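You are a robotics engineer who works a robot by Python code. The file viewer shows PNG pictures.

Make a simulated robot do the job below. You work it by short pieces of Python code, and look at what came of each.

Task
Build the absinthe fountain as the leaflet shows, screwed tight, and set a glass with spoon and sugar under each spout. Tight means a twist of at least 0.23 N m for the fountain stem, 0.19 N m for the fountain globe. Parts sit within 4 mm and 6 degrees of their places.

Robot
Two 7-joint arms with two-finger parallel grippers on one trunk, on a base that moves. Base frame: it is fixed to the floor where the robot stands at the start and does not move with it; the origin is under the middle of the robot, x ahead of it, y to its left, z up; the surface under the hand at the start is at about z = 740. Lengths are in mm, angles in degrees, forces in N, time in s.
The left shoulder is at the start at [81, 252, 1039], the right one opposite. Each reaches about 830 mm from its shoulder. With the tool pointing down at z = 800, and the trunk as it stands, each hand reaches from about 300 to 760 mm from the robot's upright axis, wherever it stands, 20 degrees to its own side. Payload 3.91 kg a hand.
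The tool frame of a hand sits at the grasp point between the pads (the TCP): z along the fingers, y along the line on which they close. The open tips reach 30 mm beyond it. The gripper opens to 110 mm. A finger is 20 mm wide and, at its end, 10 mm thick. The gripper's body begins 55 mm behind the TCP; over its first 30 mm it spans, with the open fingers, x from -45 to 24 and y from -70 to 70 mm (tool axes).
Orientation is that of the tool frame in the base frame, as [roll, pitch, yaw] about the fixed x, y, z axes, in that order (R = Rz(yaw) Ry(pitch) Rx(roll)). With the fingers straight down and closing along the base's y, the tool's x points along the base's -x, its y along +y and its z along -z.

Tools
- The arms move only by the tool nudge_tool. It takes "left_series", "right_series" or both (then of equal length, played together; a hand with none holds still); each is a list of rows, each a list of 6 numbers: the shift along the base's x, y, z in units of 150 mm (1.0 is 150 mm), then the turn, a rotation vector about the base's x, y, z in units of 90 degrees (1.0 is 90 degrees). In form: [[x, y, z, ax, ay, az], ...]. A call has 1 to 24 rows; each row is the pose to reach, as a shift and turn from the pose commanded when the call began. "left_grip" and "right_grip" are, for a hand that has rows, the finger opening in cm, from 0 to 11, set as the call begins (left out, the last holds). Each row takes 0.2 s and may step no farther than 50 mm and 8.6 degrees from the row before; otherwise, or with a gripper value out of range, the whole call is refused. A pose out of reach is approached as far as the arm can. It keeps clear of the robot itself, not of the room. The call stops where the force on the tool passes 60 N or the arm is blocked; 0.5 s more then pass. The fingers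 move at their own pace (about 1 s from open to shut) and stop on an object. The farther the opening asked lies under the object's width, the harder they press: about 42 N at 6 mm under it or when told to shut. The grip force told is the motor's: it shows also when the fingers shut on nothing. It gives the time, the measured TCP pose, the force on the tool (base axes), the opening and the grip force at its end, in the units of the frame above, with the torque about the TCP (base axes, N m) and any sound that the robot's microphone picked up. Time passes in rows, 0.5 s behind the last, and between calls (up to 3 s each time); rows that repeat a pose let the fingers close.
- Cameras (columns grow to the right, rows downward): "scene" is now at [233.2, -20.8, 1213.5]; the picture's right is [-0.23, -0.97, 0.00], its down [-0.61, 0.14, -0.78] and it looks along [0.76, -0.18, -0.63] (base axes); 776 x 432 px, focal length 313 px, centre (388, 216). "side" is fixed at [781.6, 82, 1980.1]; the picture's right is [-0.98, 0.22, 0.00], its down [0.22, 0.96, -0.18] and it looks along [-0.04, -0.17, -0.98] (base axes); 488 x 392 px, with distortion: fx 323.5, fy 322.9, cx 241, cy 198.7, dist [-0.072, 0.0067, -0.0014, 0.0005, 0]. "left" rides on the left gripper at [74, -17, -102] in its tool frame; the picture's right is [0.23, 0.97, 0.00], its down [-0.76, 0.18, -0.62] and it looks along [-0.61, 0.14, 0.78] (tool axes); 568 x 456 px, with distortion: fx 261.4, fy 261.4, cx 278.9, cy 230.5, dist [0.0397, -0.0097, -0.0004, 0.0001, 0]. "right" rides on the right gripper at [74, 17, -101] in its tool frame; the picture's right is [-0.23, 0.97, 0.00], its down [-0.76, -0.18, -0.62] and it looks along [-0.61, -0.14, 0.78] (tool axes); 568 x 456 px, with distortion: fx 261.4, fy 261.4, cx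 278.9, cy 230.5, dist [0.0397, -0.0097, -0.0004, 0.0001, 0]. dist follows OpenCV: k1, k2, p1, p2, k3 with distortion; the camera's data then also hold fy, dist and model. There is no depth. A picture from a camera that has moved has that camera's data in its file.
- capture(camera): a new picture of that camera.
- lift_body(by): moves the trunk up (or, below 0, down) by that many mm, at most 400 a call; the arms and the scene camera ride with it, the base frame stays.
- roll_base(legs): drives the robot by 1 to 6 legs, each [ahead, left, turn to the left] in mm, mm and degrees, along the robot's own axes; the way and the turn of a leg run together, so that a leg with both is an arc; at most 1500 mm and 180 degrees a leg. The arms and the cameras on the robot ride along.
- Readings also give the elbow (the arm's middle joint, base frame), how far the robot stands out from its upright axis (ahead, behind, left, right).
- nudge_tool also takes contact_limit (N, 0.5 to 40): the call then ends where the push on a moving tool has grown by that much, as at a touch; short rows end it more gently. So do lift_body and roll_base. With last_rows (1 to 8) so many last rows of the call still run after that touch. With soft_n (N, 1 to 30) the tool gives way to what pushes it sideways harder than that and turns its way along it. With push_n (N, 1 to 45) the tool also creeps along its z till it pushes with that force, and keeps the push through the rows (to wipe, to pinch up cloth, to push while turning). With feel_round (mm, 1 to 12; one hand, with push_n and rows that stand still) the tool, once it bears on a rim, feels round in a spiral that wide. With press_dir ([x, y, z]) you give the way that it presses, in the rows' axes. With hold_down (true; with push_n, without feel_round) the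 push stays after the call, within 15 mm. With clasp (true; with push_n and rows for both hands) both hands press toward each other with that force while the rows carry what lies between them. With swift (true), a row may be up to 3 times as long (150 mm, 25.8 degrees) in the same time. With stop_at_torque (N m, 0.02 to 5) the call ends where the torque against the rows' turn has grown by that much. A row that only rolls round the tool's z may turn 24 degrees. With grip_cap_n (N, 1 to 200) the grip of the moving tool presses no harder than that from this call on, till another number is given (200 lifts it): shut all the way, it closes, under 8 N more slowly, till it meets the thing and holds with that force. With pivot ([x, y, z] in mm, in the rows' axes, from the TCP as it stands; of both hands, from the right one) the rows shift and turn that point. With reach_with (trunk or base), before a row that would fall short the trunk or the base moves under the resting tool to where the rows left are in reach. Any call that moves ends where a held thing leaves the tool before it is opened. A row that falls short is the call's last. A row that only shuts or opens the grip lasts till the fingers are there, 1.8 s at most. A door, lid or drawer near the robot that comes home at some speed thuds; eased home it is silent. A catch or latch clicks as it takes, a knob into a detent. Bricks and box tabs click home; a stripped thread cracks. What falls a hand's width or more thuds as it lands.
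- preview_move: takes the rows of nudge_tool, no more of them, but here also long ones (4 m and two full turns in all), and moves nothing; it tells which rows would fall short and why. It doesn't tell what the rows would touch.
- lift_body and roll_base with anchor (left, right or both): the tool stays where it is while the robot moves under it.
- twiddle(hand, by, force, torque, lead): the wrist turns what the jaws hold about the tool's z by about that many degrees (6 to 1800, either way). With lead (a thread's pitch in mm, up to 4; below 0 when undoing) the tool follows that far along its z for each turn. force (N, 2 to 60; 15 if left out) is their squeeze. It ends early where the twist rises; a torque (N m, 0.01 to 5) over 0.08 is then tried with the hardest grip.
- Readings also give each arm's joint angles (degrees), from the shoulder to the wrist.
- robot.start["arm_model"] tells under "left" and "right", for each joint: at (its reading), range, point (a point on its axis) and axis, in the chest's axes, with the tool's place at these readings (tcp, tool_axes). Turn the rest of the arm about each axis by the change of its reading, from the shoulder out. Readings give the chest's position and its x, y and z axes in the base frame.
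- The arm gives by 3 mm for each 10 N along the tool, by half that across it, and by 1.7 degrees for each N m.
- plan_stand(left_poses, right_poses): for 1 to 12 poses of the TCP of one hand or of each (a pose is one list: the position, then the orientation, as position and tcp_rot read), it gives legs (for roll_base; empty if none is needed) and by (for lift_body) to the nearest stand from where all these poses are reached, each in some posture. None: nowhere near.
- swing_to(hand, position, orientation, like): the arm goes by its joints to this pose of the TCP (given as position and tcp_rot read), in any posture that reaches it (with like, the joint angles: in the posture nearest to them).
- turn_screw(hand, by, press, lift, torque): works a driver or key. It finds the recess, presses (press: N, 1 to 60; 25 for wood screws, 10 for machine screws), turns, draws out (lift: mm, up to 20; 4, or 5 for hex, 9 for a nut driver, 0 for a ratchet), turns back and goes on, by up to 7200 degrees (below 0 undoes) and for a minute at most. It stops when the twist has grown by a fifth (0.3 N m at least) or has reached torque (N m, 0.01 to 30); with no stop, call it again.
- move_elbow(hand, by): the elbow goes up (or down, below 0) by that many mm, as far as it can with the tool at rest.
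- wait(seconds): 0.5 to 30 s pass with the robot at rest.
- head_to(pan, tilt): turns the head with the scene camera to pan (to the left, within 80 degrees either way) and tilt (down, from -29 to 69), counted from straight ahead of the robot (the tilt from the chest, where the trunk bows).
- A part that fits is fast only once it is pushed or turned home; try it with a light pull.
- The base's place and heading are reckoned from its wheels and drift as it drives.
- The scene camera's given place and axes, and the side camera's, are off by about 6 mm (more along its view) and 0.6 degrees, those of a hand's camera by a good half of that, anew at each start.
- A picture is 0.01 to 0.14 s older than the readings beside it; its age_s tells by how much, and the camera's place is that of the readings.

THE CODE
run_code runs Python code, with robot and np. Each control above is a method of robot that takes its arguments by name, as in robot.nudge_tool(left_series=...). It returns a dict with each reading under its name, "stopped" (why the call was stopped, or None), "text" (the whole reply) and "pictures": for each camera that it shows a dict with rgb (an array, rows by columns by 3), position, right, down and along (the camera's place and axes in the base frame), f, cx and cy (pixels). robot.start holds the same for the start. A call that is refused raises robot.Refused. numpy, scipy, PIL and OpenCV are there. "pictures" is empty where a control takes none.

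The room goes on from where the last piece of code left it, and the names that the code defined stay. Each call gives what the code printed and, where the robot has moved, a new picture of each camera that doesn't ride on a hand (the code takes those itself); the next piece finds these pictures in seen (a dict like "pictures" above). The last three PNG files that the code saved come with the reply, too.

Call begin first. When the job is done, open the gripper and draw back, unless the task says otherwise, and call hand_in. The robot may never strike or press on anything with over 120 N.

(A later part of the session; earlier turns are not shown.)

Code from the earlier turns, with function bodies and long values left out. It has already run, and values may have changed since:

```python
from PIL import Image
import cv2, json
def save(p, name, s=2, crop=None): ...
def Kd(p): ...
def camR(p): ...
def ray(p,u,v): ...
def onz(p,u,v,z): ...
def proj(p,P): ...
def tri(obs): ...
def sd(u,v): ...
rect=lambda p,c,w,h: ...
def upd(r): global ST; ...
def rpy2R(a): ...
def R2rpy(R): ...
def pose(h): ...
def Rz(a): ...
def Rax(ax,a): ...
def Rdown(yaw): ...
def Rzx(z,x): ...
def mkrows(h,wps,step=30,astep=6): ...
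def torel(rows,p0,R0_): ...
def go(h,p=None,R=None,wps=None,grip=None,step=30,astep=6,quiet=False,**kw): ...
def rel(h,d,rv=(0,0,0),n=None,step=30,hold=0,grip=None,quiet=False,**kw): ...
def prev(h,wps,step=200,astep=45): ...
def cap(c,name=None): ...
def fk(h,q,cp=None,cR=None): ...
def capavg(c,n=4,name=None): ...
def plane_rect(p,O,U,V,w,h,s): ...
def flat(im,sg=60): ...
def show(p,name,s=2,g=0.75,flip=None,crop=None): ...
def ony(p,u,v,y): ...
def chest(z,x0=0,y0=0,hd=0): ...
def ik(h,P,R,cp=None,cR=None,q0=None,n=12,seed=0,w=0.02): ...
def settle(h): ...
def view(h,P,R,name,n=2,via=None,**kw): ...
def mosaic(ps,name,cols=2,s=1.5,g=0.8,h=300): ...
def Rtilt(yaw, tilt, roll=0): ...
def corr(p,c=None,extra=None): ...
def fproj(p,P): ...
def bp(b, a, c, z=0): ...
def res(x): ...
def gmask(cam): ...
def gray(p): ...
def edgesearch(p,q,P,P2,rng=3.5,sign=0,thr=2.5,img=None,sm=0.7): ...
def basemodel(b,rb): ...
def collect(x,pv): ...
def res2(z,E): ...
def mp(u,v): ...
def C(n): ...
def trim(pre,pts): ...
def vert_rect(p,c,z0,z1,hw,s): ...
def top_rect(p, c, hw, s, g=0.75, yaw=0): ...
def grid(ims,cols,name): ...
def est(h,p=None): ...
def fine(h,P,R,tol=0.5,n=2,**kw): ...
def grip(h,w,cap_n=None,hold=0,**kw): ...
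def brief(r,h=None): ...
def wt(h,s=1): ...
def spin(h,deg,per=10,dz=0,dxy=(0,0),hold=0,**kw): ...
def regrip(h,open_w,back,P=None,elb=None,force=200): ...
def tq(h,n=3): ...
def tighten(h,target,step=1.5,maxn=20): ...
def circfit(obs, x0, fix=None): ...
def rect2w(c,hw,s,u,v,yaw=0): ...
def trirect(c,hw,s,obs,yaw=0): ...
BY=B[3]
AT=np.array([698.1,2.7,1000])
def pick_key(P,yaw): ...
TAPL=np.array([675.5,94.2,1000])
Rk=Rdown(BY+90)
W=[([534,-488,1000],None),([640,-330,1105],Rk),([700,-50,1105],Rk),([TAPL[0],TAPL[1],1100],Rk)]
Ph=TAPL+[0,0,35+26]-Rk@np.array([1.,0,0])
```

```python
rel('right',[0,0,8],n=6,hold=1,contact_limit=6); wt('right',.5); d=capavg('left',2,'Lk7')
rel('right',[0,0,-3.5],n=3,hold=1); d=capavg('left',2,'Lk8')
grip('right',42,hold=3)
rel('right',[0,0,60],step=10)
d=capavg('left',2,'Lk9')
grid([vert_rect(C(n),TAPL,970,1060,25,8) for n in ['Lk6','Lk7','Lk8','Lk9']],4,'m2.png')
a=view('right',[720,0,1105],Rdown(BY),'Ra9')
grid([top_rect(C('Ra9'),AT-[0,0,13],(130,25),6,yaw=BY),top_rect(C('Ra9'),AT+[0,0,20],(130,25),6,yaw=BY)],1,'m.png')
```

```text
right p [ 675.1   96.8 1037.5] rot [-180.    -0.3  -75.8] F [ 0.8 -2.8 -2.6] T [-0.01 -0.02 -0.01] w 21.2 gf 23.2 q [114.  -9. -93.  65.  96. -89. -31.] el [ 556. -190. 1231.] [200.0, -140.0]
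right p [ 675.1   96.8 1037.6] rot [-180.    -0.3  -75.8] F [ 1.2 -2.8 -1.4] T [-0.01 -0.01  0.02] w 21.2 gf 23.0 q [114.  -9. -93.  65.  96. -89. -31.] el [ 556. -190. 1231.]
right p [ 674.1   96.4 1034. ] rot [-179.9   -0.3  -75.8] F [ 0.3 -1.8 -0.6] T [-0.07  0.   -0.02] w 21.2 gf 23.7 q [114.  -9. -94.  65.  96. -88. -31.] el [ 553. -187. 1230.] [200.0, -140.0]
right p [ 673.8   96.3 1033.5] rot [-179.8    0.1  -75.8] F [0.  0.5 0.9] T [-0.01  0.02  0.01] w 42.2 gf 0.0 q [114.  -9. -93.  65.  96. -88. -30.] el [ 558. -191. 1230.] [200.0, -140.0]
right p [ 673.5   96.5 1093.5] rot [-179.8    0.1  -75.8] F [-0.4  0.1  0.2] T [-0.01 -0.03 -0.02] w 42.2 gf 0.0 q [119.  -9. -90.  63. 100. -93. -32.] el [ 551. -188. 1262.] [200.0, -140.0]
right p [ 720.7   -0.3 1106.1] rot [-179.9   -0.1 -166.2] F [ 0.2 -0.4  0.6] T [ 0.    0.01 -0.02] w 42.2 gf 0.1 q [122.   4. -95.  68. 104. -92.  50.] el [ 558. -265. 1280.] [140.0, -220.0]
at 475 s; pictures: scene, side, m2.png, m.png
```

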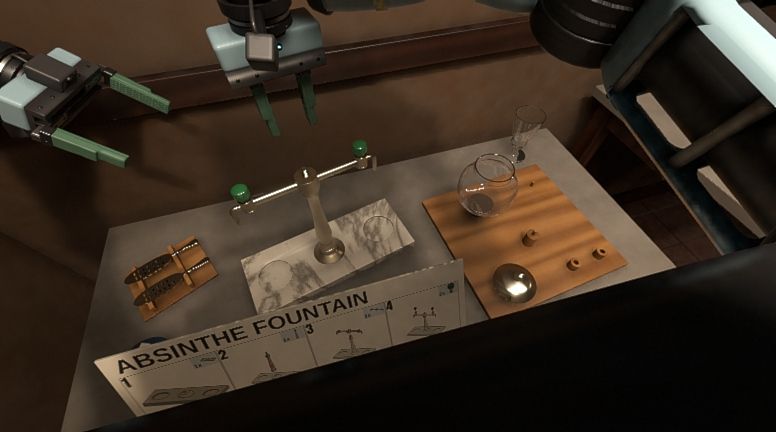

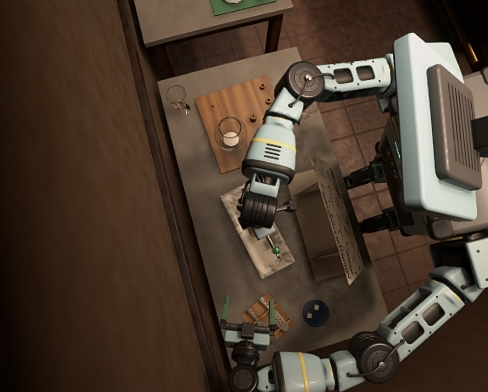

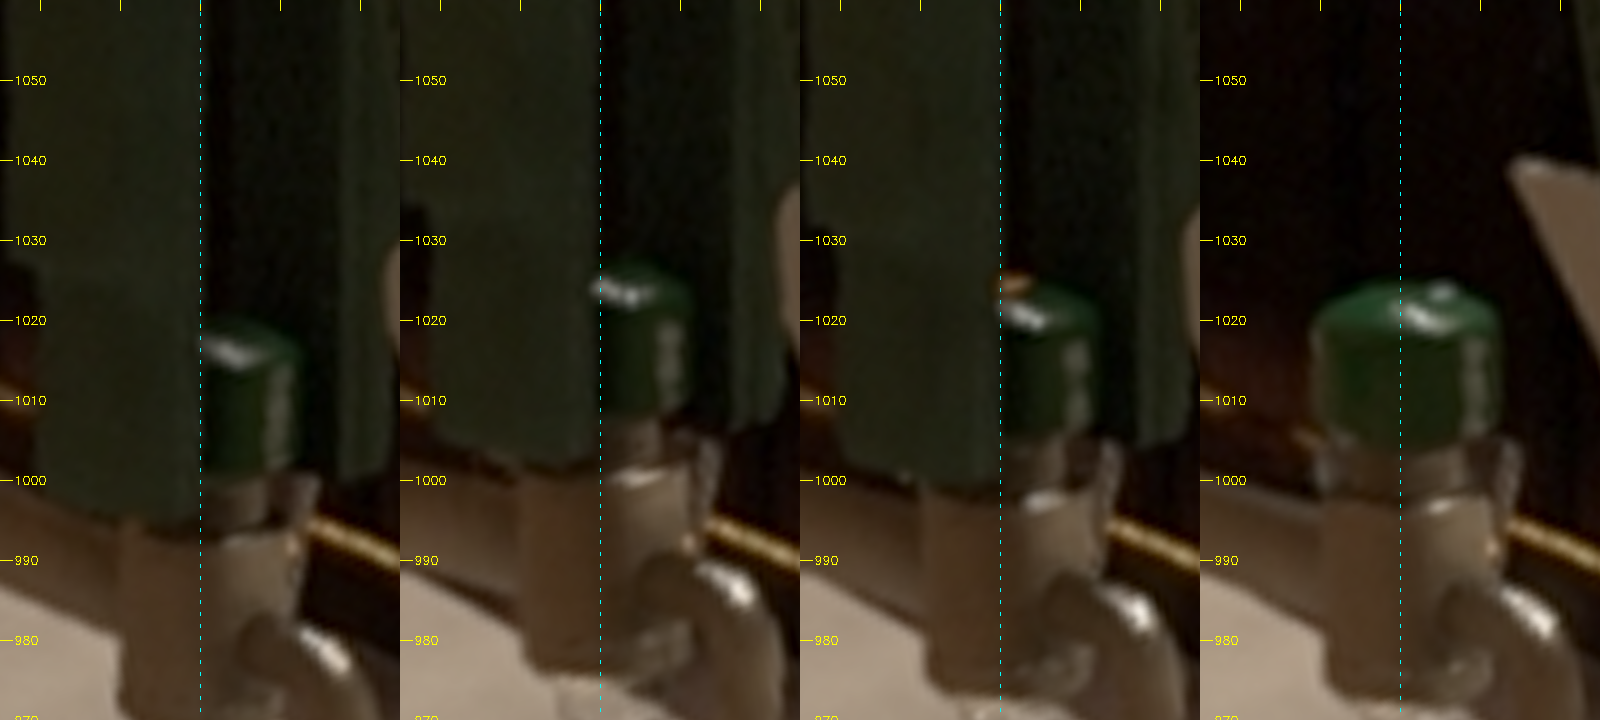

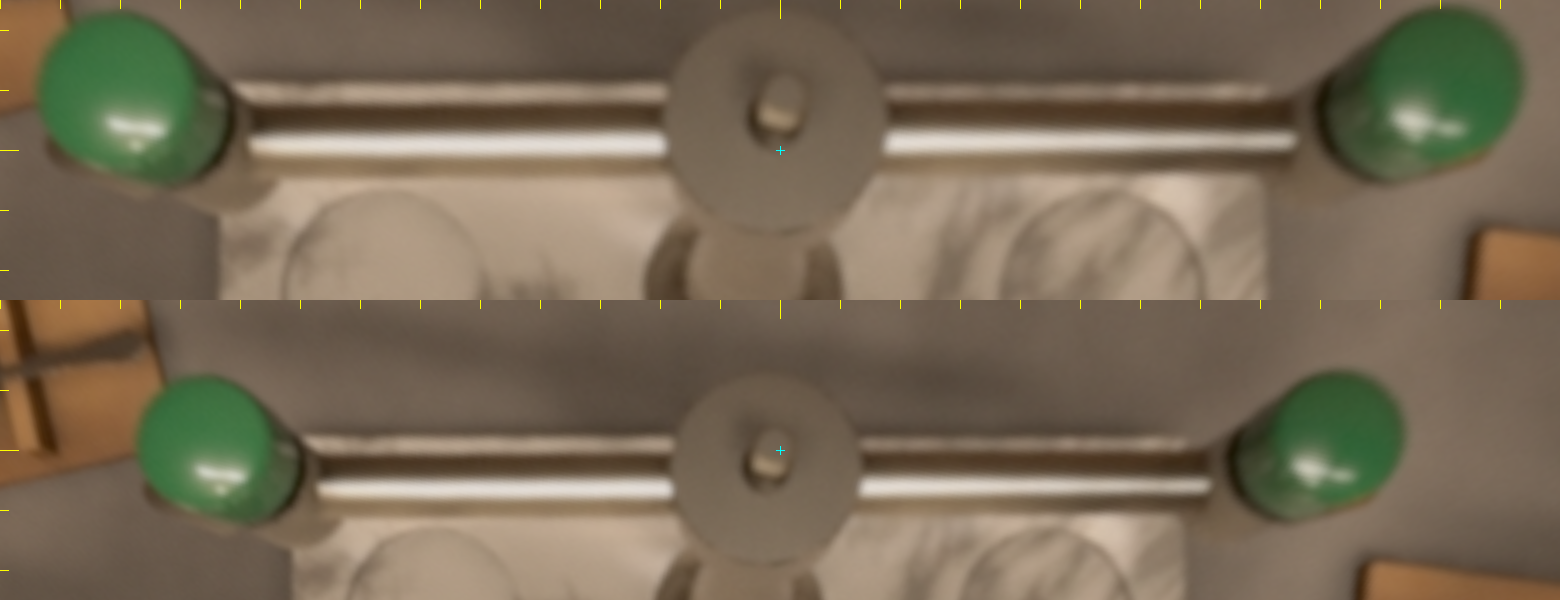

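```python
GL=np.array([718.0,-356.0,903])
go('right',wps=[([720,-200,1100],Rdown(60)),([GL[0],GL[1],1040],Rdown(97))],step=35,astep=7,grip=100)
a=view('right',[GL[0],GL[1],960],Rdown(97),'Rg3')
d=capavg('left',2,'Lg3')
grid([top_rect(C('Rg3'),GL,55,6),vert_rect(C('Lg3'),GL,840,950,55,6)],2,'m.png'); show(a,'r.png')
```

```text
right p [ 718.7 -356.2 1039.4] rot [179.4   0.  -83.2] F [ 0.1 -0.2 -0.4] T [0.01 0.01 0.  ] w 100.1 gf 0.1 q [115.  53. -95.  91.  94. -90. -59.] el [ 459. -519. 1228.] [230.0, -110.0]
right p [ 716.3 -354.1  959.7] rot [-179.6    0.   -82.7] F [ 0.5 -0.6  0.2] T [-0.02  0.02  0.02] w 100.1 gf 0.0 q [108.  53. -98.  91.  89. -81. -59.] el [ 460. -518. 1197.] [230.0, -110.0]
at 480 s; pictures: scene, side, m.png, r.png
```

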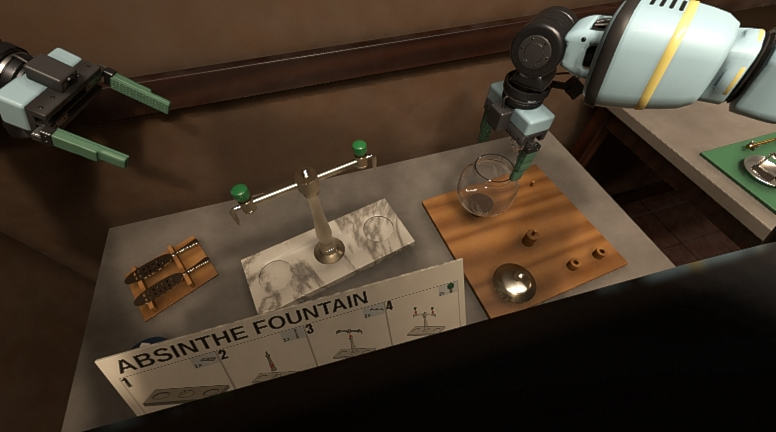

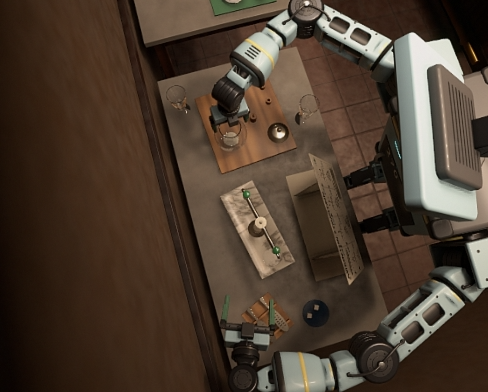

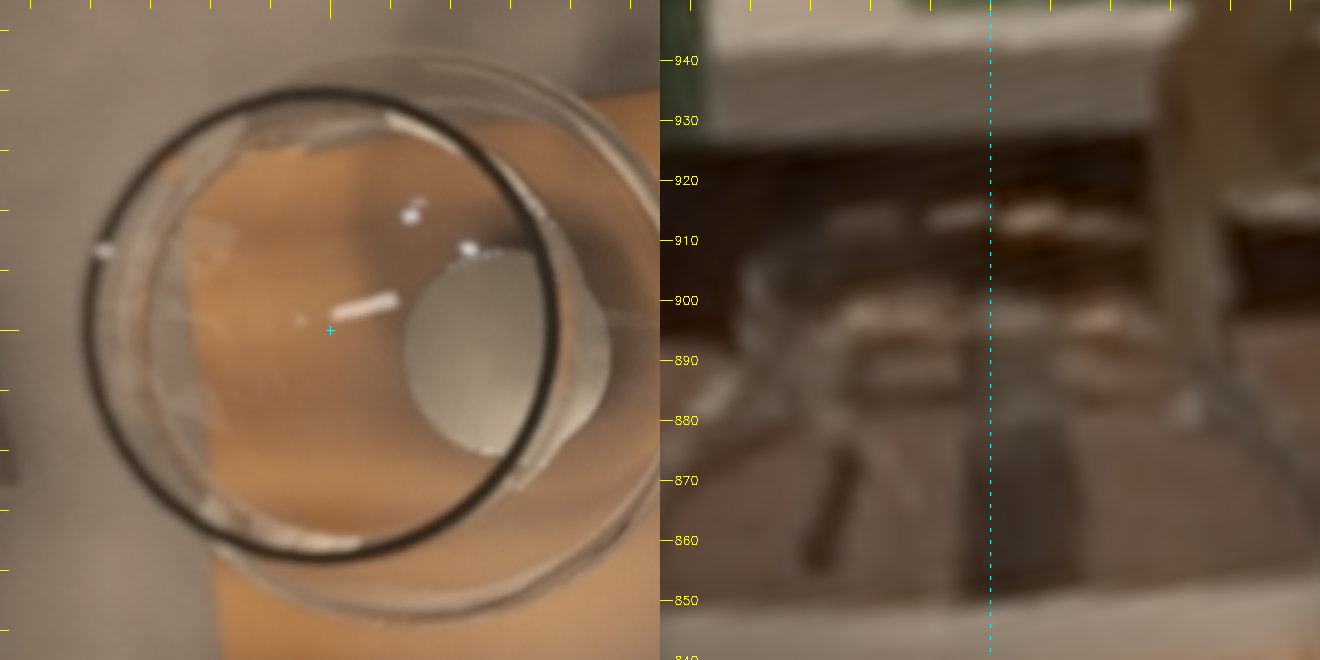

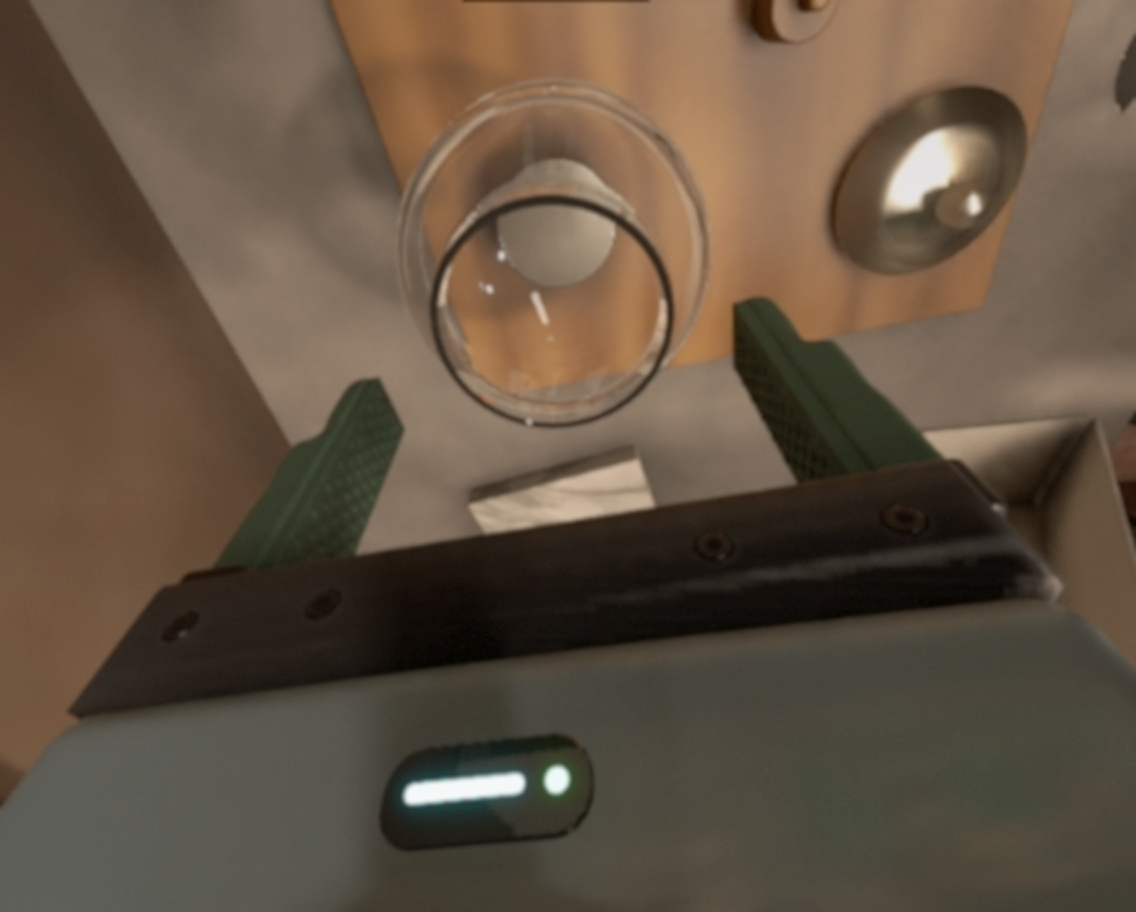

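```python
GL=np.array([718.5,-355.3,905]); Pg=[GL[0],GL[1],922]
r=go('right',Pg,Rdown(97),step=4,contact_limit=3,grip=94); assert not r['stopped']
fine('right',Pg,Rdown(97),n=3)
grip('right',0,cap_n=8,hold=8); grip('right',0,cap_n=22,hold=3)
a=capavg('right',2,'Rg4'); Pq,Rq=est('right'); goff=Rq.T@(np.array([GL[0],GL[1],752])-Pq); print(goff)
show(a,'r.png')
```

```text
right p [ 720.7 -355.7  922.4] rot [179.9  -0.1 -83.3] F [ 0.   0.  -0.4] T [-0.01 -0.01  0.04] w 93.7 gf 0.0 q [104.  52. -98.  88.  87. -78. -60.] el [ 463. -514. 1183.] [230.0, -110.0]
fine right [ 718.18 -356.8   922.34] err [-0.32 -1.5   0.34] [ 0.26 -0.16  0.33]
right p [ 718.8 -356.9  922.7] rot [-179.7    0.2  -82.8] F [-0.3  0.4 -0.5] T [ 0.01  0.03 -0.03] w 80.8 gf 8.7 q [ 105.   52. -100.   89.   88.  -76.  -60.] el [ 461. -514. 1186.] [230.0, -110.0]
right p [ 719.3 -357.   922.7] rot [-179.9    0.5  -82.8] F [-0.7  0.   0. ] T [ 0.01 -0.14  0.01] w 80.5 gf 20.3 q [ 105.   52. -100.   89.   88.  -76.  -60.] el [ 460. -514. 1184.] [230.0, -110.0]
[  0.38   0.62 170.66]
at 488 s; pictures: scene, side, r.png
```

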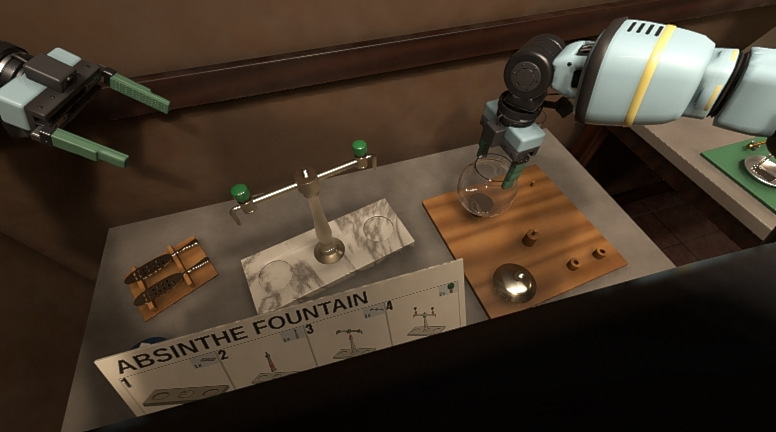

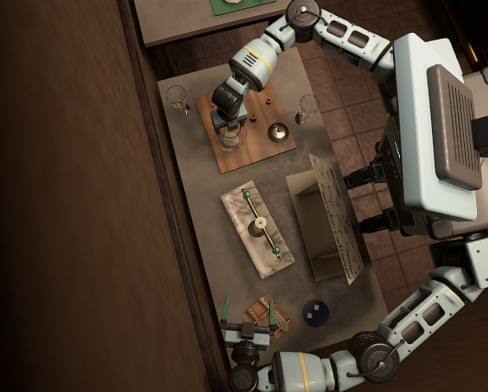

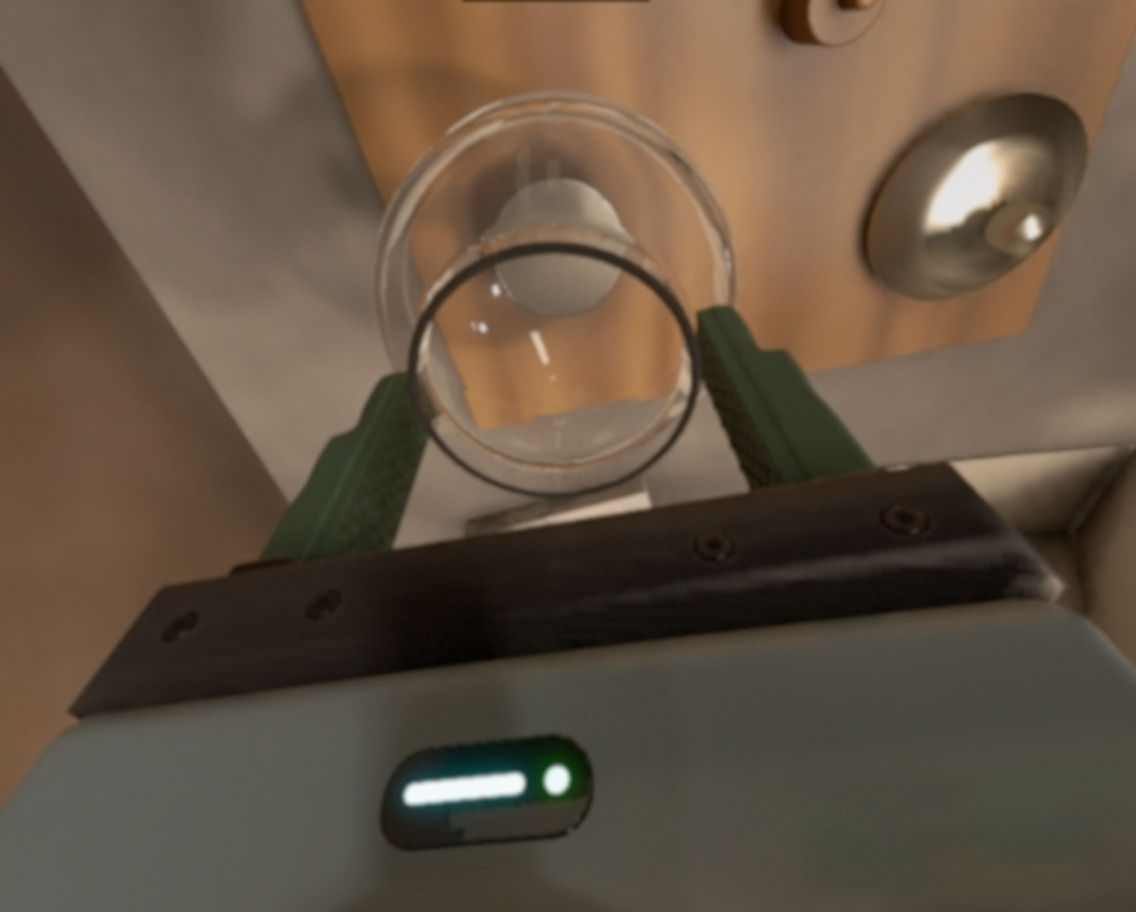

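```python
rel('right',[0,0,6],n=6,hold=1); wt('right',3)
b=capavg('right',2,'Rg5')
Image.fromarray(np.hstack([cv2.resize(q,None,fx=3,fy=3,interpolation=cv2.INTER_CUBIC) for q in (a['rgb'][30:270,170:390],b['rgb'][30:270,170:390])])).save('m.png')
```

```text
right p [ 717.7 -357.6  926.2] rot [179.8   0.5 -82.9] F [ 0.6  1.3 -5. ] T [-0.03 -0.01 -0.02] w 80.5 gf 19.5 q [ 105.   52. -100.   88.   89.  -77.  -60.] el [ 462. -516. 1186.] [230.0, -110.0]
right p [ 717.7 -357.6  926. ] rot [179.8   0.5 -82.9] F [ 0.6  0.1 -4.5] T [-0.01  0.   -0.03] w 80.5 gf 20.2 q [ 105.   52. -100.   88.   89.  -77.  -60.] el [ 462. -516. 1186.]
at 492 s; pictures: scene, side, m.png
```

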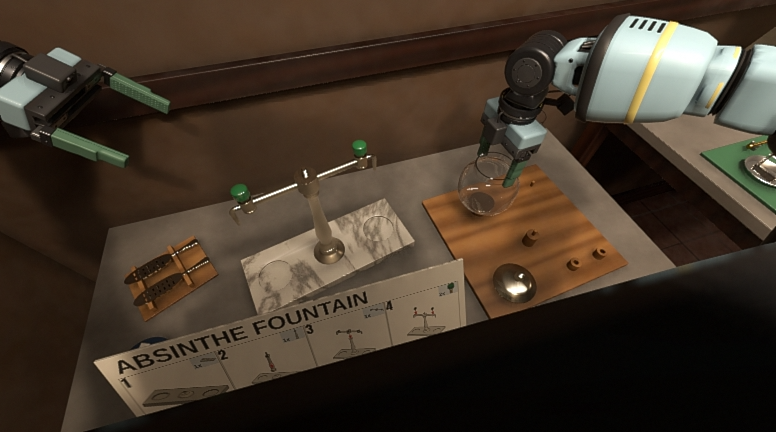

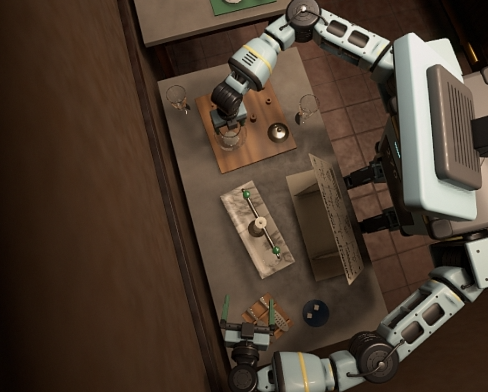

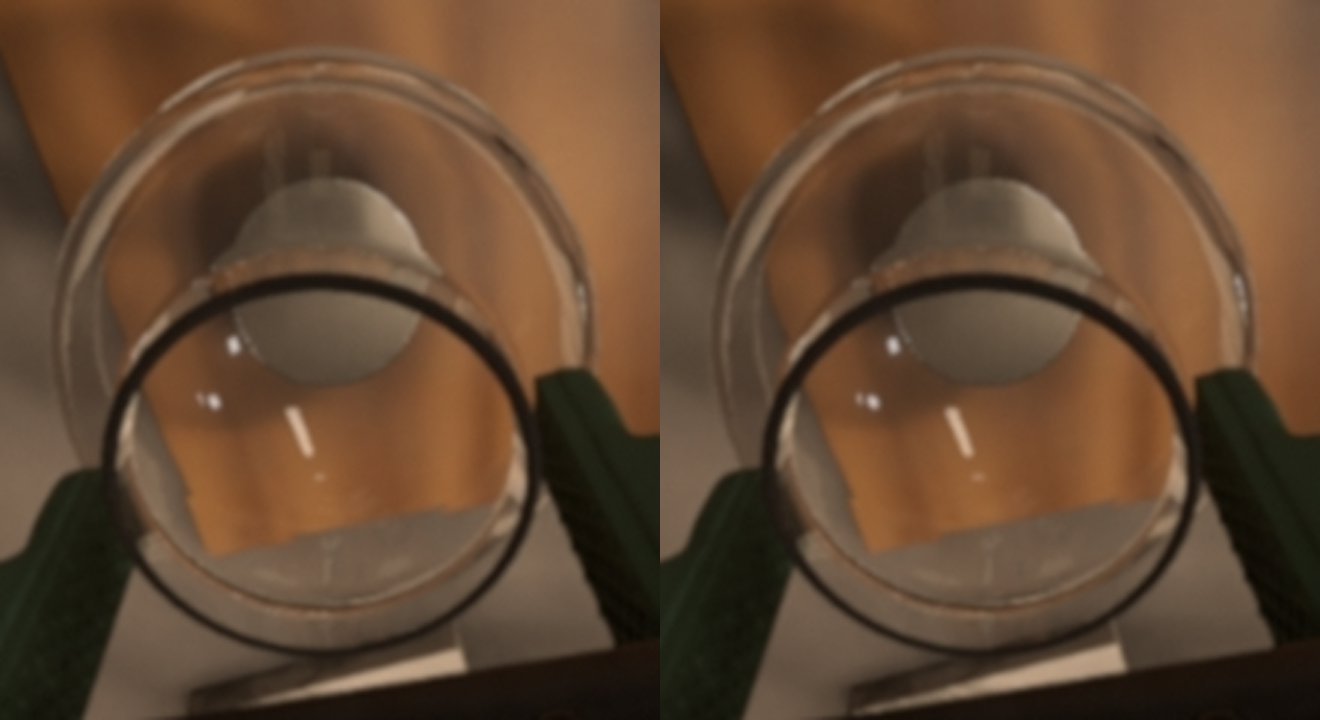

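```python
grip('right',0,cap_n=26,hold=1,quiet=True)
PIN=np.array([698.0,3.0,1015])
W=[([718,-356,1220],None),([705,-150,1222],Rdown(150)),([PIN[0],PIN[1],1220],Rdown(190))]
prev('right',W+[([PIN[0],PIN[1],1168],Rdown(190))],step=100)
rel('right',[0,0,24],step=4,quiet=True)
go('right',wps=W,step=18,astep=5)
Ph=PIN+[0,0,12]-Rdown(190)@goff
go('right',Ph,Rdown(190),step=8); fine('right',Ph,Rdown(190))
b=capavg('right',2,'Rg6'); c=capavg('scene',3,'Sg6'); d=capavg('left',2,'Lg6')
grid([vert_rect(C(n),PIN,980,1080,35,7) for n in ['Lg6','Sg6']],2,'m.png'); show(b,'r.png')
```

```text
every row is in reach
right p [ 696.8    3.9 1219.9] rot [-179.9    0.     9.6] F [-0.4 -1.3 -5.4] T [-0.01  0.01 -0.02] w 80.4 gf 24.8 q [ 129.    2.  -84.   64.  106. -105. -125.] el [ 546. -253. 1325.] [310.0, -40.0]
right p [ 698.6    3.1 1196.9] rot [-179.7   -0.1   10.1] F [ 0.2  0.  -4.7] T [-0.01 -0.04 -0.01] w 80.4 gf 25.1 q [ 129.    3.  -86.   67.  106. -102. -124.] el [ 548. -260. 1312.] [310.0, -50.0]
fine right [ 697.02    4.   1197.01] err [-0.5   0.45 -0.65] [-0.32  0.18  0.22]
at 504 s; pictures: scene, side, m.png, r.png
```

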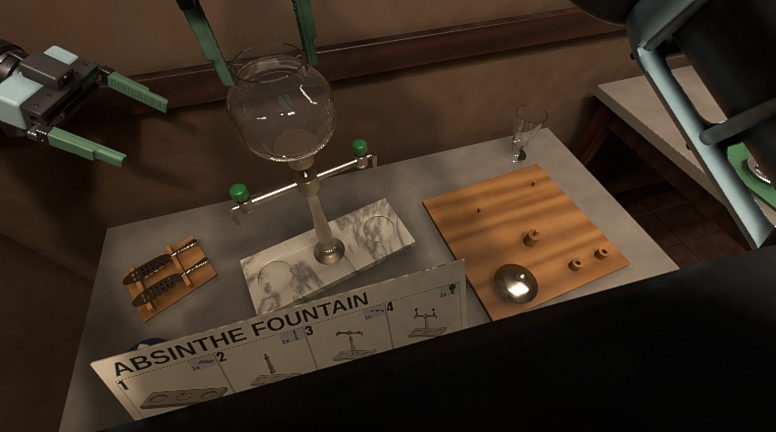

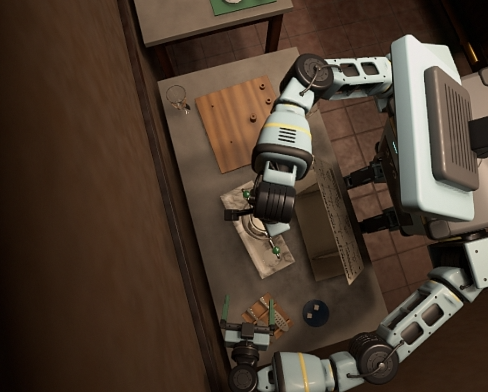

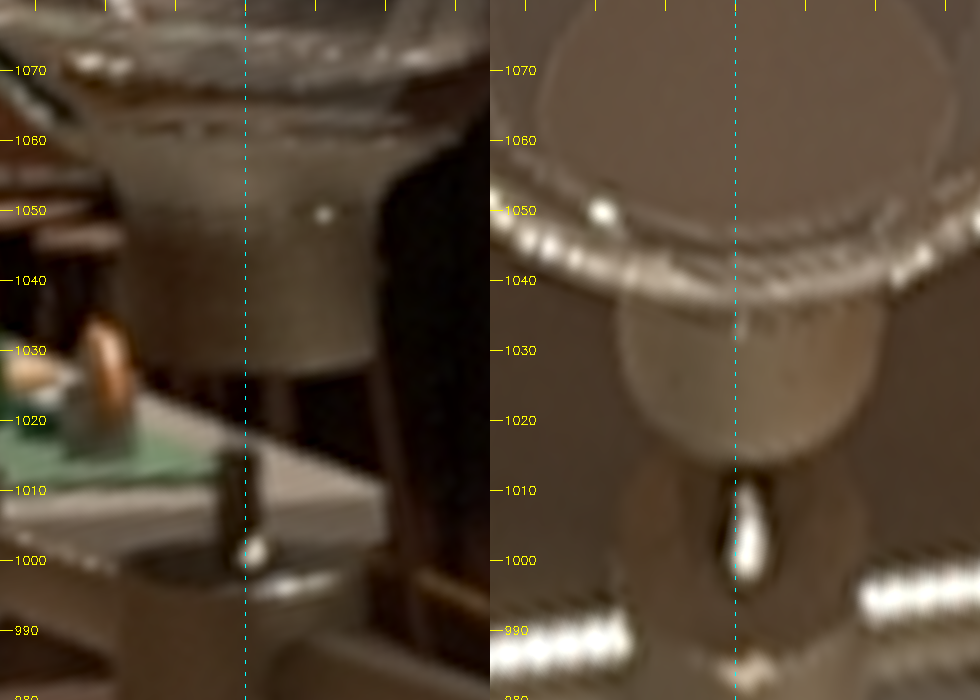

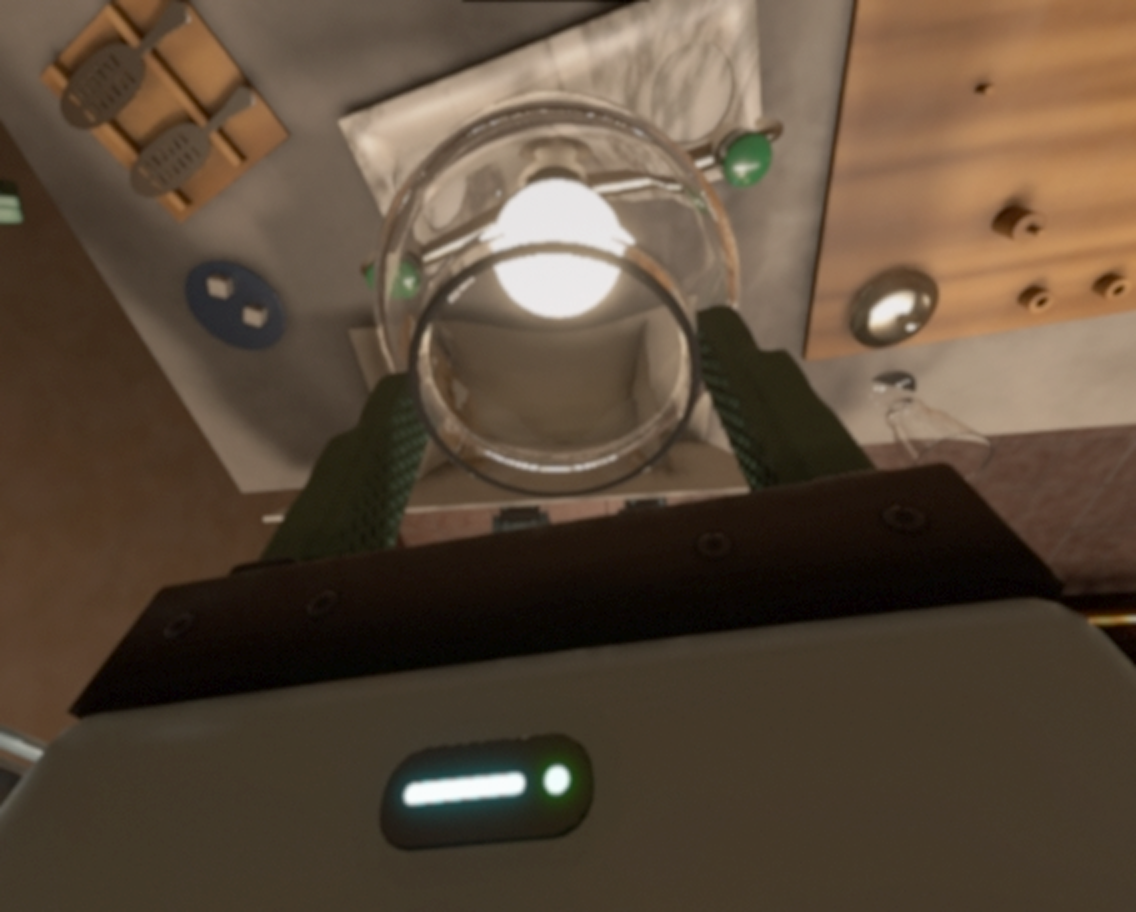

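```python
rel('right',[2,.6,-8.5],n=4,hold=1)
c=capavg('scene',3,'Sg7'); d=capavg('left',3,'Lg7')
def vr(n,c,z0,z1,hw,s,gain=1):
    q=C(n) if isinstance(n,str) else corr(n); q=dict(q); q['rgbf']=np.clip(q.get('rgbf',q['rgb'])*gain,0,255); return vert_rect(q,c,z0,z1,hw,s)
grid([vr(n,PIN,980,1060,35,9,2) for n in ['Lg7','Sg7']],2,'m.png')
```

```text
right p [ 700.5    4.8 1190. ] rot [179.7   0.2  10.1] F [-0.8  0.  -5.1] T [-0.03  0.   -0.06] w 80.4 gf 24.6 q [ 128.    3.  -86.   67.  105. -102. -124.] el [ 553. -258. 1308.] [310.0, -50.0]
at 506 s; pictures: scene, side, m.png
```

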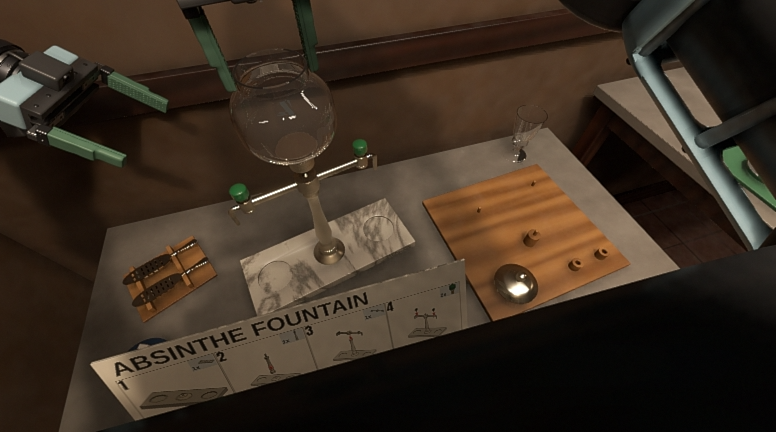

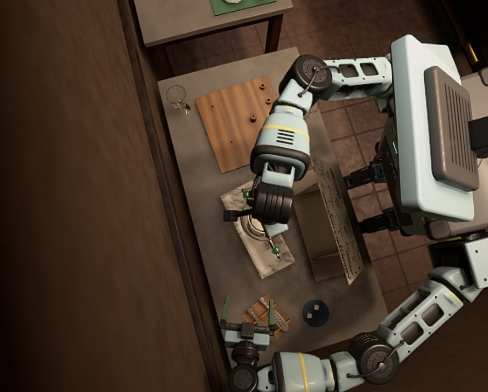

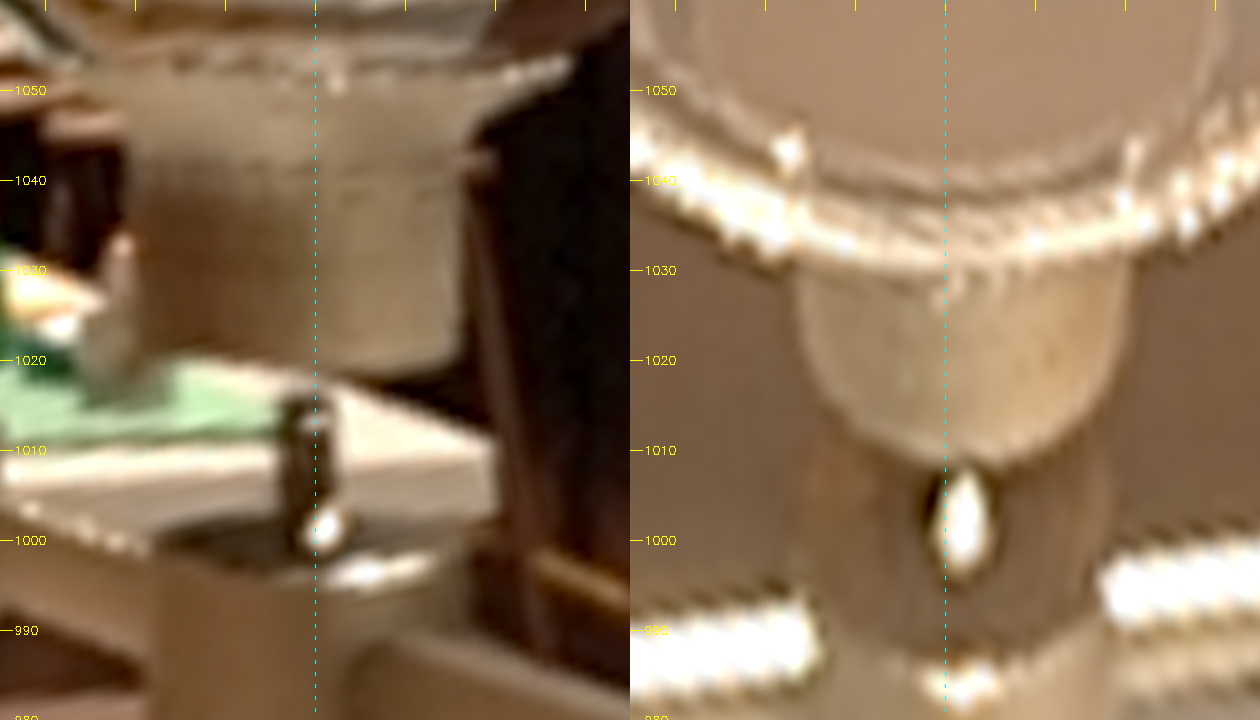

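```python
r=rel('right',[-.7,.4,-3],n=3,contact_limit=4,quiet=True)
if not r['stopped']: r=rel('right',[0,0,-17],n=17,contact_limit=4)
wt('right',1)
c=capavg('scene',3,'Sg8'); d=capavg('left',3,'Lg8')
grid([vr(n,PIN,980,1060,35,9,2) for n in ['Lg8','Sg8']],2,'m.png')
```

```text
right p [ 699.9    3.4 1174.2] rot [179.6   0.4  10.2] F [-1.9 -2.5 -5.9] T [-0.04  0.06 -0.04] w 80.4 gf 24.2 q [ 126.    4.  -86.   68.  104. -101. -123.] el [ 553. -258. 1301.] [310.0, -50.0]
STOPPED stopped in row 14 (right hand): the force on the tool changed by as much as was asked; the commanded pose now lies on the row's line, as far along as the tool got
  >> ["stopped in row 14 (right hand): the force on the tool changed by as much as was asked; the commanded pose now lies on the row's line, as far along as the tool got"]
right p [ 699.8    3.6 1174.2] rot [179.6   0.3  10.1] F [-0.9 -4.1 -6.1] T [-0.02  0.05  0.01] w 80.4 gf 24.7 q [ 126.    3.  -86.   68.  104. -101. -123.] el [ 553. -258. 1301.]
at 511 s; pictures: scene, side, m.png
```

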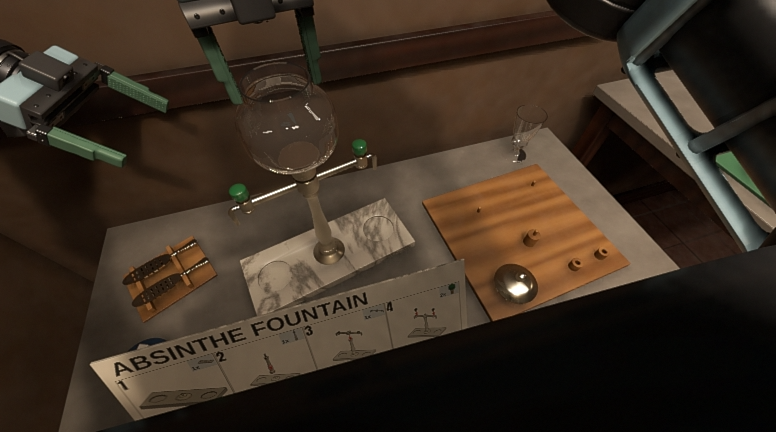

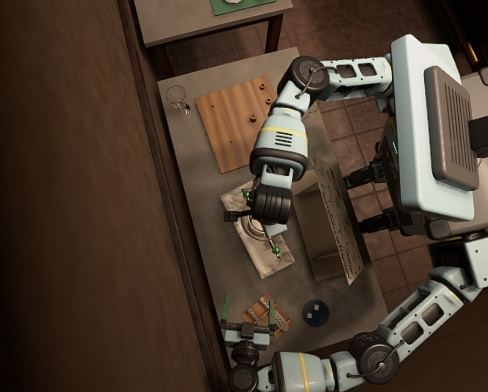

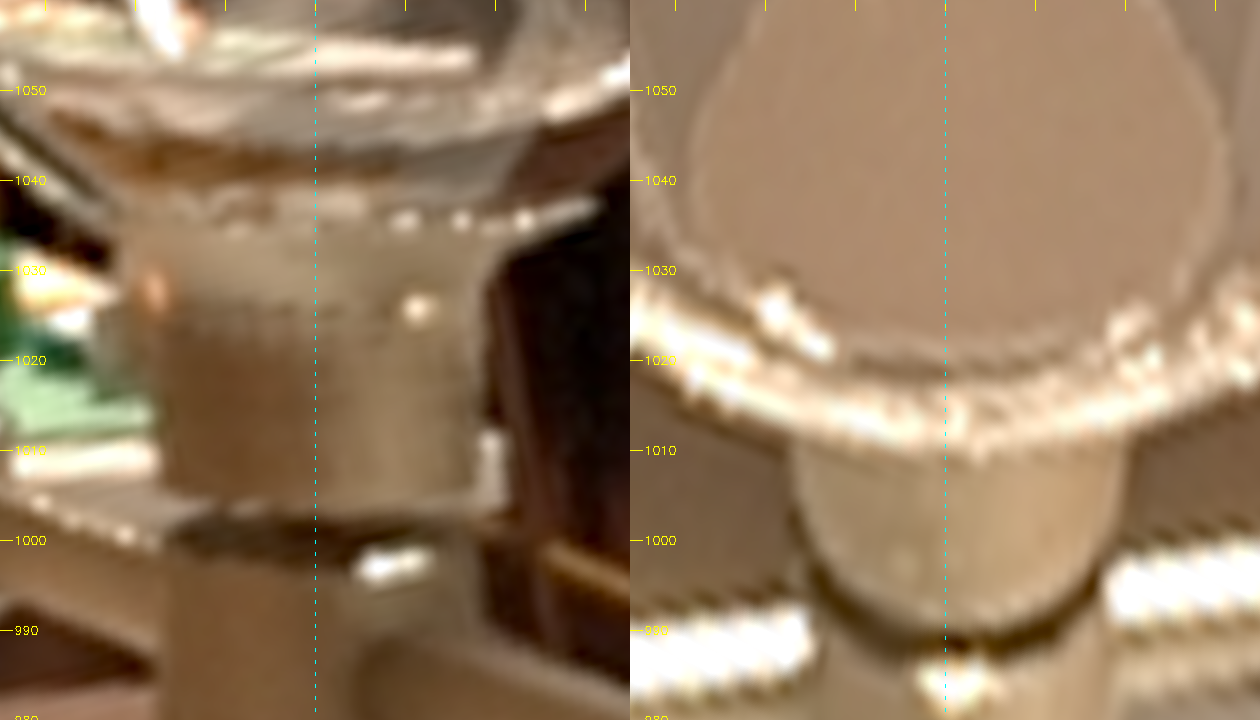

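```python
def stroke(h,total,parts=4,per=6,lim=0.13,push=5,k=0.22):
    for i in range(parts):
        F=np.array(tq(h,1)[1]); d=np.clip(F[:2]*k,-1.2,1.2)
        r=spin(h,total/parts,per=per,dxy=d,push_n=push,stop_at_torque=lim)
        if r['stopped']: return r
    return r
ggaps=[vr('Lg8',PIN,985,1035,30,7,2)]
r=stroke('right',260,push=4)
ggaps.append(vr(capavg('left',3),PIN,985,1035,30,7,2)); grid(ggaps,2,'m.png')
```

```text
right p [ 699.5    3.2 1173.9] rot [179.6  -0.2 -55. ] F [ 1.3 -2.8 -0.5] T [-0.05  0.    0.05] w 80.4 gf 24.4 q [ 127.    4.  -87.   69.  105. -100.  -58.] el [ 550. -261. 1301.] [240.0, -110.0]
right p [ 698.2    2.2 1173. ] rot [ 179.7    0.1 -119.7] F [ 0.2 -3.1 -0.5] T [-0.1   0.01  0.07] w 80.4 gf 24.9 q [128.   4. -89.  69. 107. -99.   6.] el [ 553. -262. 1306.] [170.0, -180.0]
right p [ 698.     2.  1172.8] rot [179.7  -0.3 175. ] F [-0.1 -0.4 -1.6] T [-0.03  0.02  0.05] w 80.4 gf 24.8 q [129.   4. -91.  70. 109. -97.  71.] el [ 551. -265. 1315.] [110.0, -240.0]
right p [ 698.1    2.2 1172.6] rot [179.7  -0.3 109.8] F [0.1 0.5 0. ] T [-0.01  0.06  0.03] w 80.4 gf 24.5 q [131.   4. -94.  70. 111. -95. 136.] el [ 549. -264. 1326.] [40.0, -310.0]
at 523 s; pictures: scene, side, m.png
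```

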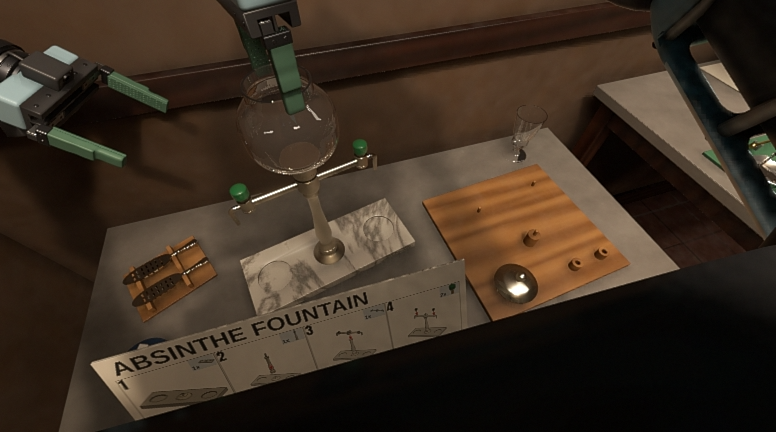

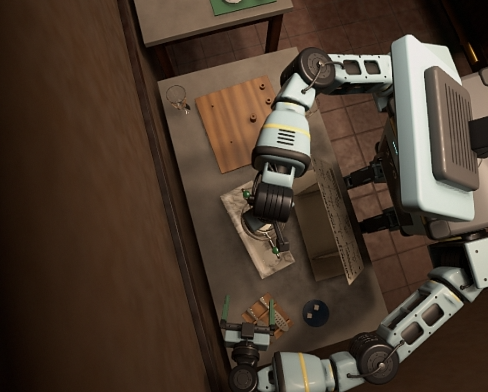

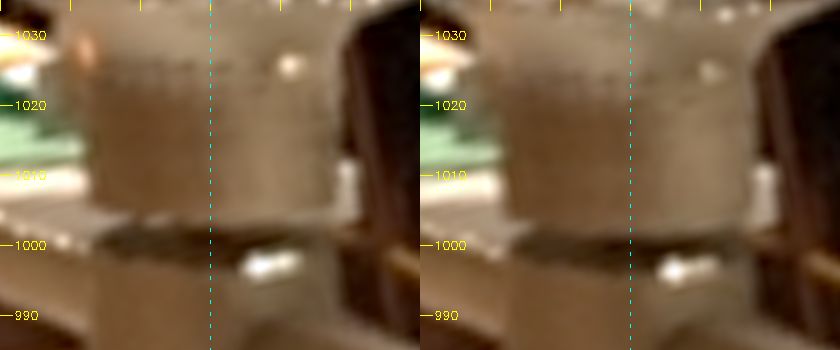

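```python
def regrip(h,open_w,back,P=None,elb=None,force=200,first=12):
    grip(h,open_w,hold=2,quiet=True)
    for i in range(2):
        r=spin(h,-back/2,per=20,quiet=True)
        if r['stopped']: raise Exception('stop')
    if P is not None:
        yaw=np.degrees(np.arctan2(*(-pose(h)[1][[1,0],0]))); fine(h,P,Rdown(yaw),n=3,tol=.7)
    grip(h,0,cap_n=first,hold=5,quiet=True); return grip(h,0,cap_n=force,hold=2)
zg=1172.8
for k in range(3):
    regrip('right',94,260,P=[698.2,2.4,zg],force=24,first=8)
    r=stroke('right',260,push=3,per=5); zg-=1.1
    ggaps.append(vr(capavg('left',3),PIN,985,1035,30,7,2))
    if r['stopped']: break
grid(ggaps[-4:],4,'m.png')
```

```text
fine right [ 698.47    2.89 1173.09] err [0.27 0.49 0.29] [ 0.06 -0.11  0.03]
right p [ 699.1    2.2 1172.8] rot [-179.9    0.2   10.1] F [-0.2 -0.2  0.4] T [0.02 0.   0.01] w 79.6 gf 24.4 q [ 124.    4.  -81.   70.  100. -104. -122.] el [ 558. -262. 1284.] [300.0, -50.0]
right p [ 699.1    2.8 1172.5] rot [-179.9    0.   -55.2] F [1.  0.2 3.1] T [0.   0.04 0.08] w 79.6 gf 24.1 q [ 124.    4.  -82.   70.  100. -103.  -57.] el [ 559. -261. 1288.] [240.0, -110.0]
right p [ 698.2    1.4 1172.5] rot [-179.9    0.2 -120.1] F [0.6 0.9 2.4] T [0.08 0.03 0.06] w 79.6 gf 24.0 q [ 124.    4.  -82.   70.  101. -103.    8.] el [ 563. -265. 1286.] [170.0, -180.0]
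right p [ 698.3    0.9 1172.3] rot [-180.     0.4  175.1] F [ 2.7 -0.7  2.2] T [-0.01 -0.09  0.03] w 79.6 gf 23.9 q [ 125.    4.  -83.   70.  101. -102.   73.] el [ 558. -265. 1291.] [100.0, -240.0]
right p [ 698.3    1.7 1173.2] rot [180.    0.3 109.9] F [-0.3 -0.3  3.2] T [-0.02 -0.01  0.07] w 79.6 gf 23.4 q [ 125.    4.  -84.   69.  102. -102.  138.] el [ 557. -261. 1295.] [30.0, -310.0]
fine right [ 697.11    2.42 1171.54] err [-1.09  0.02 -0.16] [-0.29  0.22  0.33]
right p [ 697.5    2.3 1171.6] rot [179.8   0.3  10.8] F [-0.7  0.7 -0.8] T [0.02 0.01 0.04] w 80.4 gf 24.4 q [ 124.    4.  -83.   70.  101. -103. -123.] el [ 558. -262. 1288.] [310.0, -50.0]
right p [ 696.3    2.2 1169.5] rot [179.9   0.2 -54.5] F [1.9 1.8 2.2] T [-0.08  0.07  0.04] w 80.7 gf 24.4 q [ 124.    4.  -83.   70.  102. -102.  -58.] el [ 561. -266. 1291.] [250.0, -110.0]
right p [ 700.     2.8 1169.8] rot [ 179.8    0.4 -119.6] F [3.3 2.4 3.6] T [ 0.16 -0.01  0.05] w 80.7 gf 24.3 q [ 125.    4.  -84.   70.  102. -101.    8.] el [ 560. -265. 1291.] [170.0, -180.0]
right p [ 699.1    2.1 1171.4] rot [179.8   0.6 175.4] F [ 2.9 -0.9  3. ] T [-0.07 -0.02  0.06] w 80.7 gf 24.3 q [ 126.    4.  -85.   70.  103. -100.   73.] el [ 557. -266. 1296.] [100.0, -240.0]
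right p [ 698.     0.7 1169.1] rot [179.8   0.4 110.5] F [ 0.2 -0.7  3.3] T [-0.09 -0.02  0.03] w 80.7 gf 24.2 q [ 127.    4.  -87.   70.  104. -100.  137.] el [ 556. -263. 1298.] [40.0, -310.0]
fine right [ 698.05    2.42 1170.53] err [-0.15  0.02 -0.07] [-0.01 -0.04 -0.08]
right p [ 698.4    2.  1170.6] rot [180.   -0.1  10.5] F [0.6 0.3 0.4] T [-0.02 -0.01 -0.01] w 80.3 gf 24.4 q [ 123.    4.  -81.   70.  100. -103. -122.] el [ 557. -267. 1283.] [300.0, -50.0]
right p [ 697.2    2.1 1169.4] rot [-179.9   -0.1  -54.6] F [0.9 0.2 2.5] T [-0.01  0.02  0.02] w 80.3 gf 24.7 q [ 123.    4.  -82.   70.  100. -103.  -57.] el [ 561. -261. 1286.] [250.0, -110.0]
right p [ 697.1    2.1 1169.2] rot [-179.9   -0.1 -119.7] F [0.5 0.9 2.7] T [-0.01 -0.05  0.05] w 80.3 gf 24.7 q [ 123.    4.  -82.   70.  100. -103.    8.] el [ 561. -261. 1286.] [170.0, -180.0]
right p [ 697.2    2.4 1169. ] rot [-180.    -0.2  175.6] F [-1.5  0.2  2.3] T [0.01 0.05 0.04] w 80.3 gf 24.6 q [ 123.    4.  -82.   70.  101. -103.   72.] el [ 560. -263. 1286.] [100.0, -240.0]
right p [ 697.5    3.5 1169.4] rot [-180.    -0.1  110.5] F [ 1.2 -1.1  3.5] T [0.01 0.05 0.04] w 80.3 gf 24.4 q [ 124.    4.  -83.   70.  101. -102.  137.] el [ 561. -260. 1290.] [30.0, -310.0]
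at 594 s; pictures: scene, side, m.png
```

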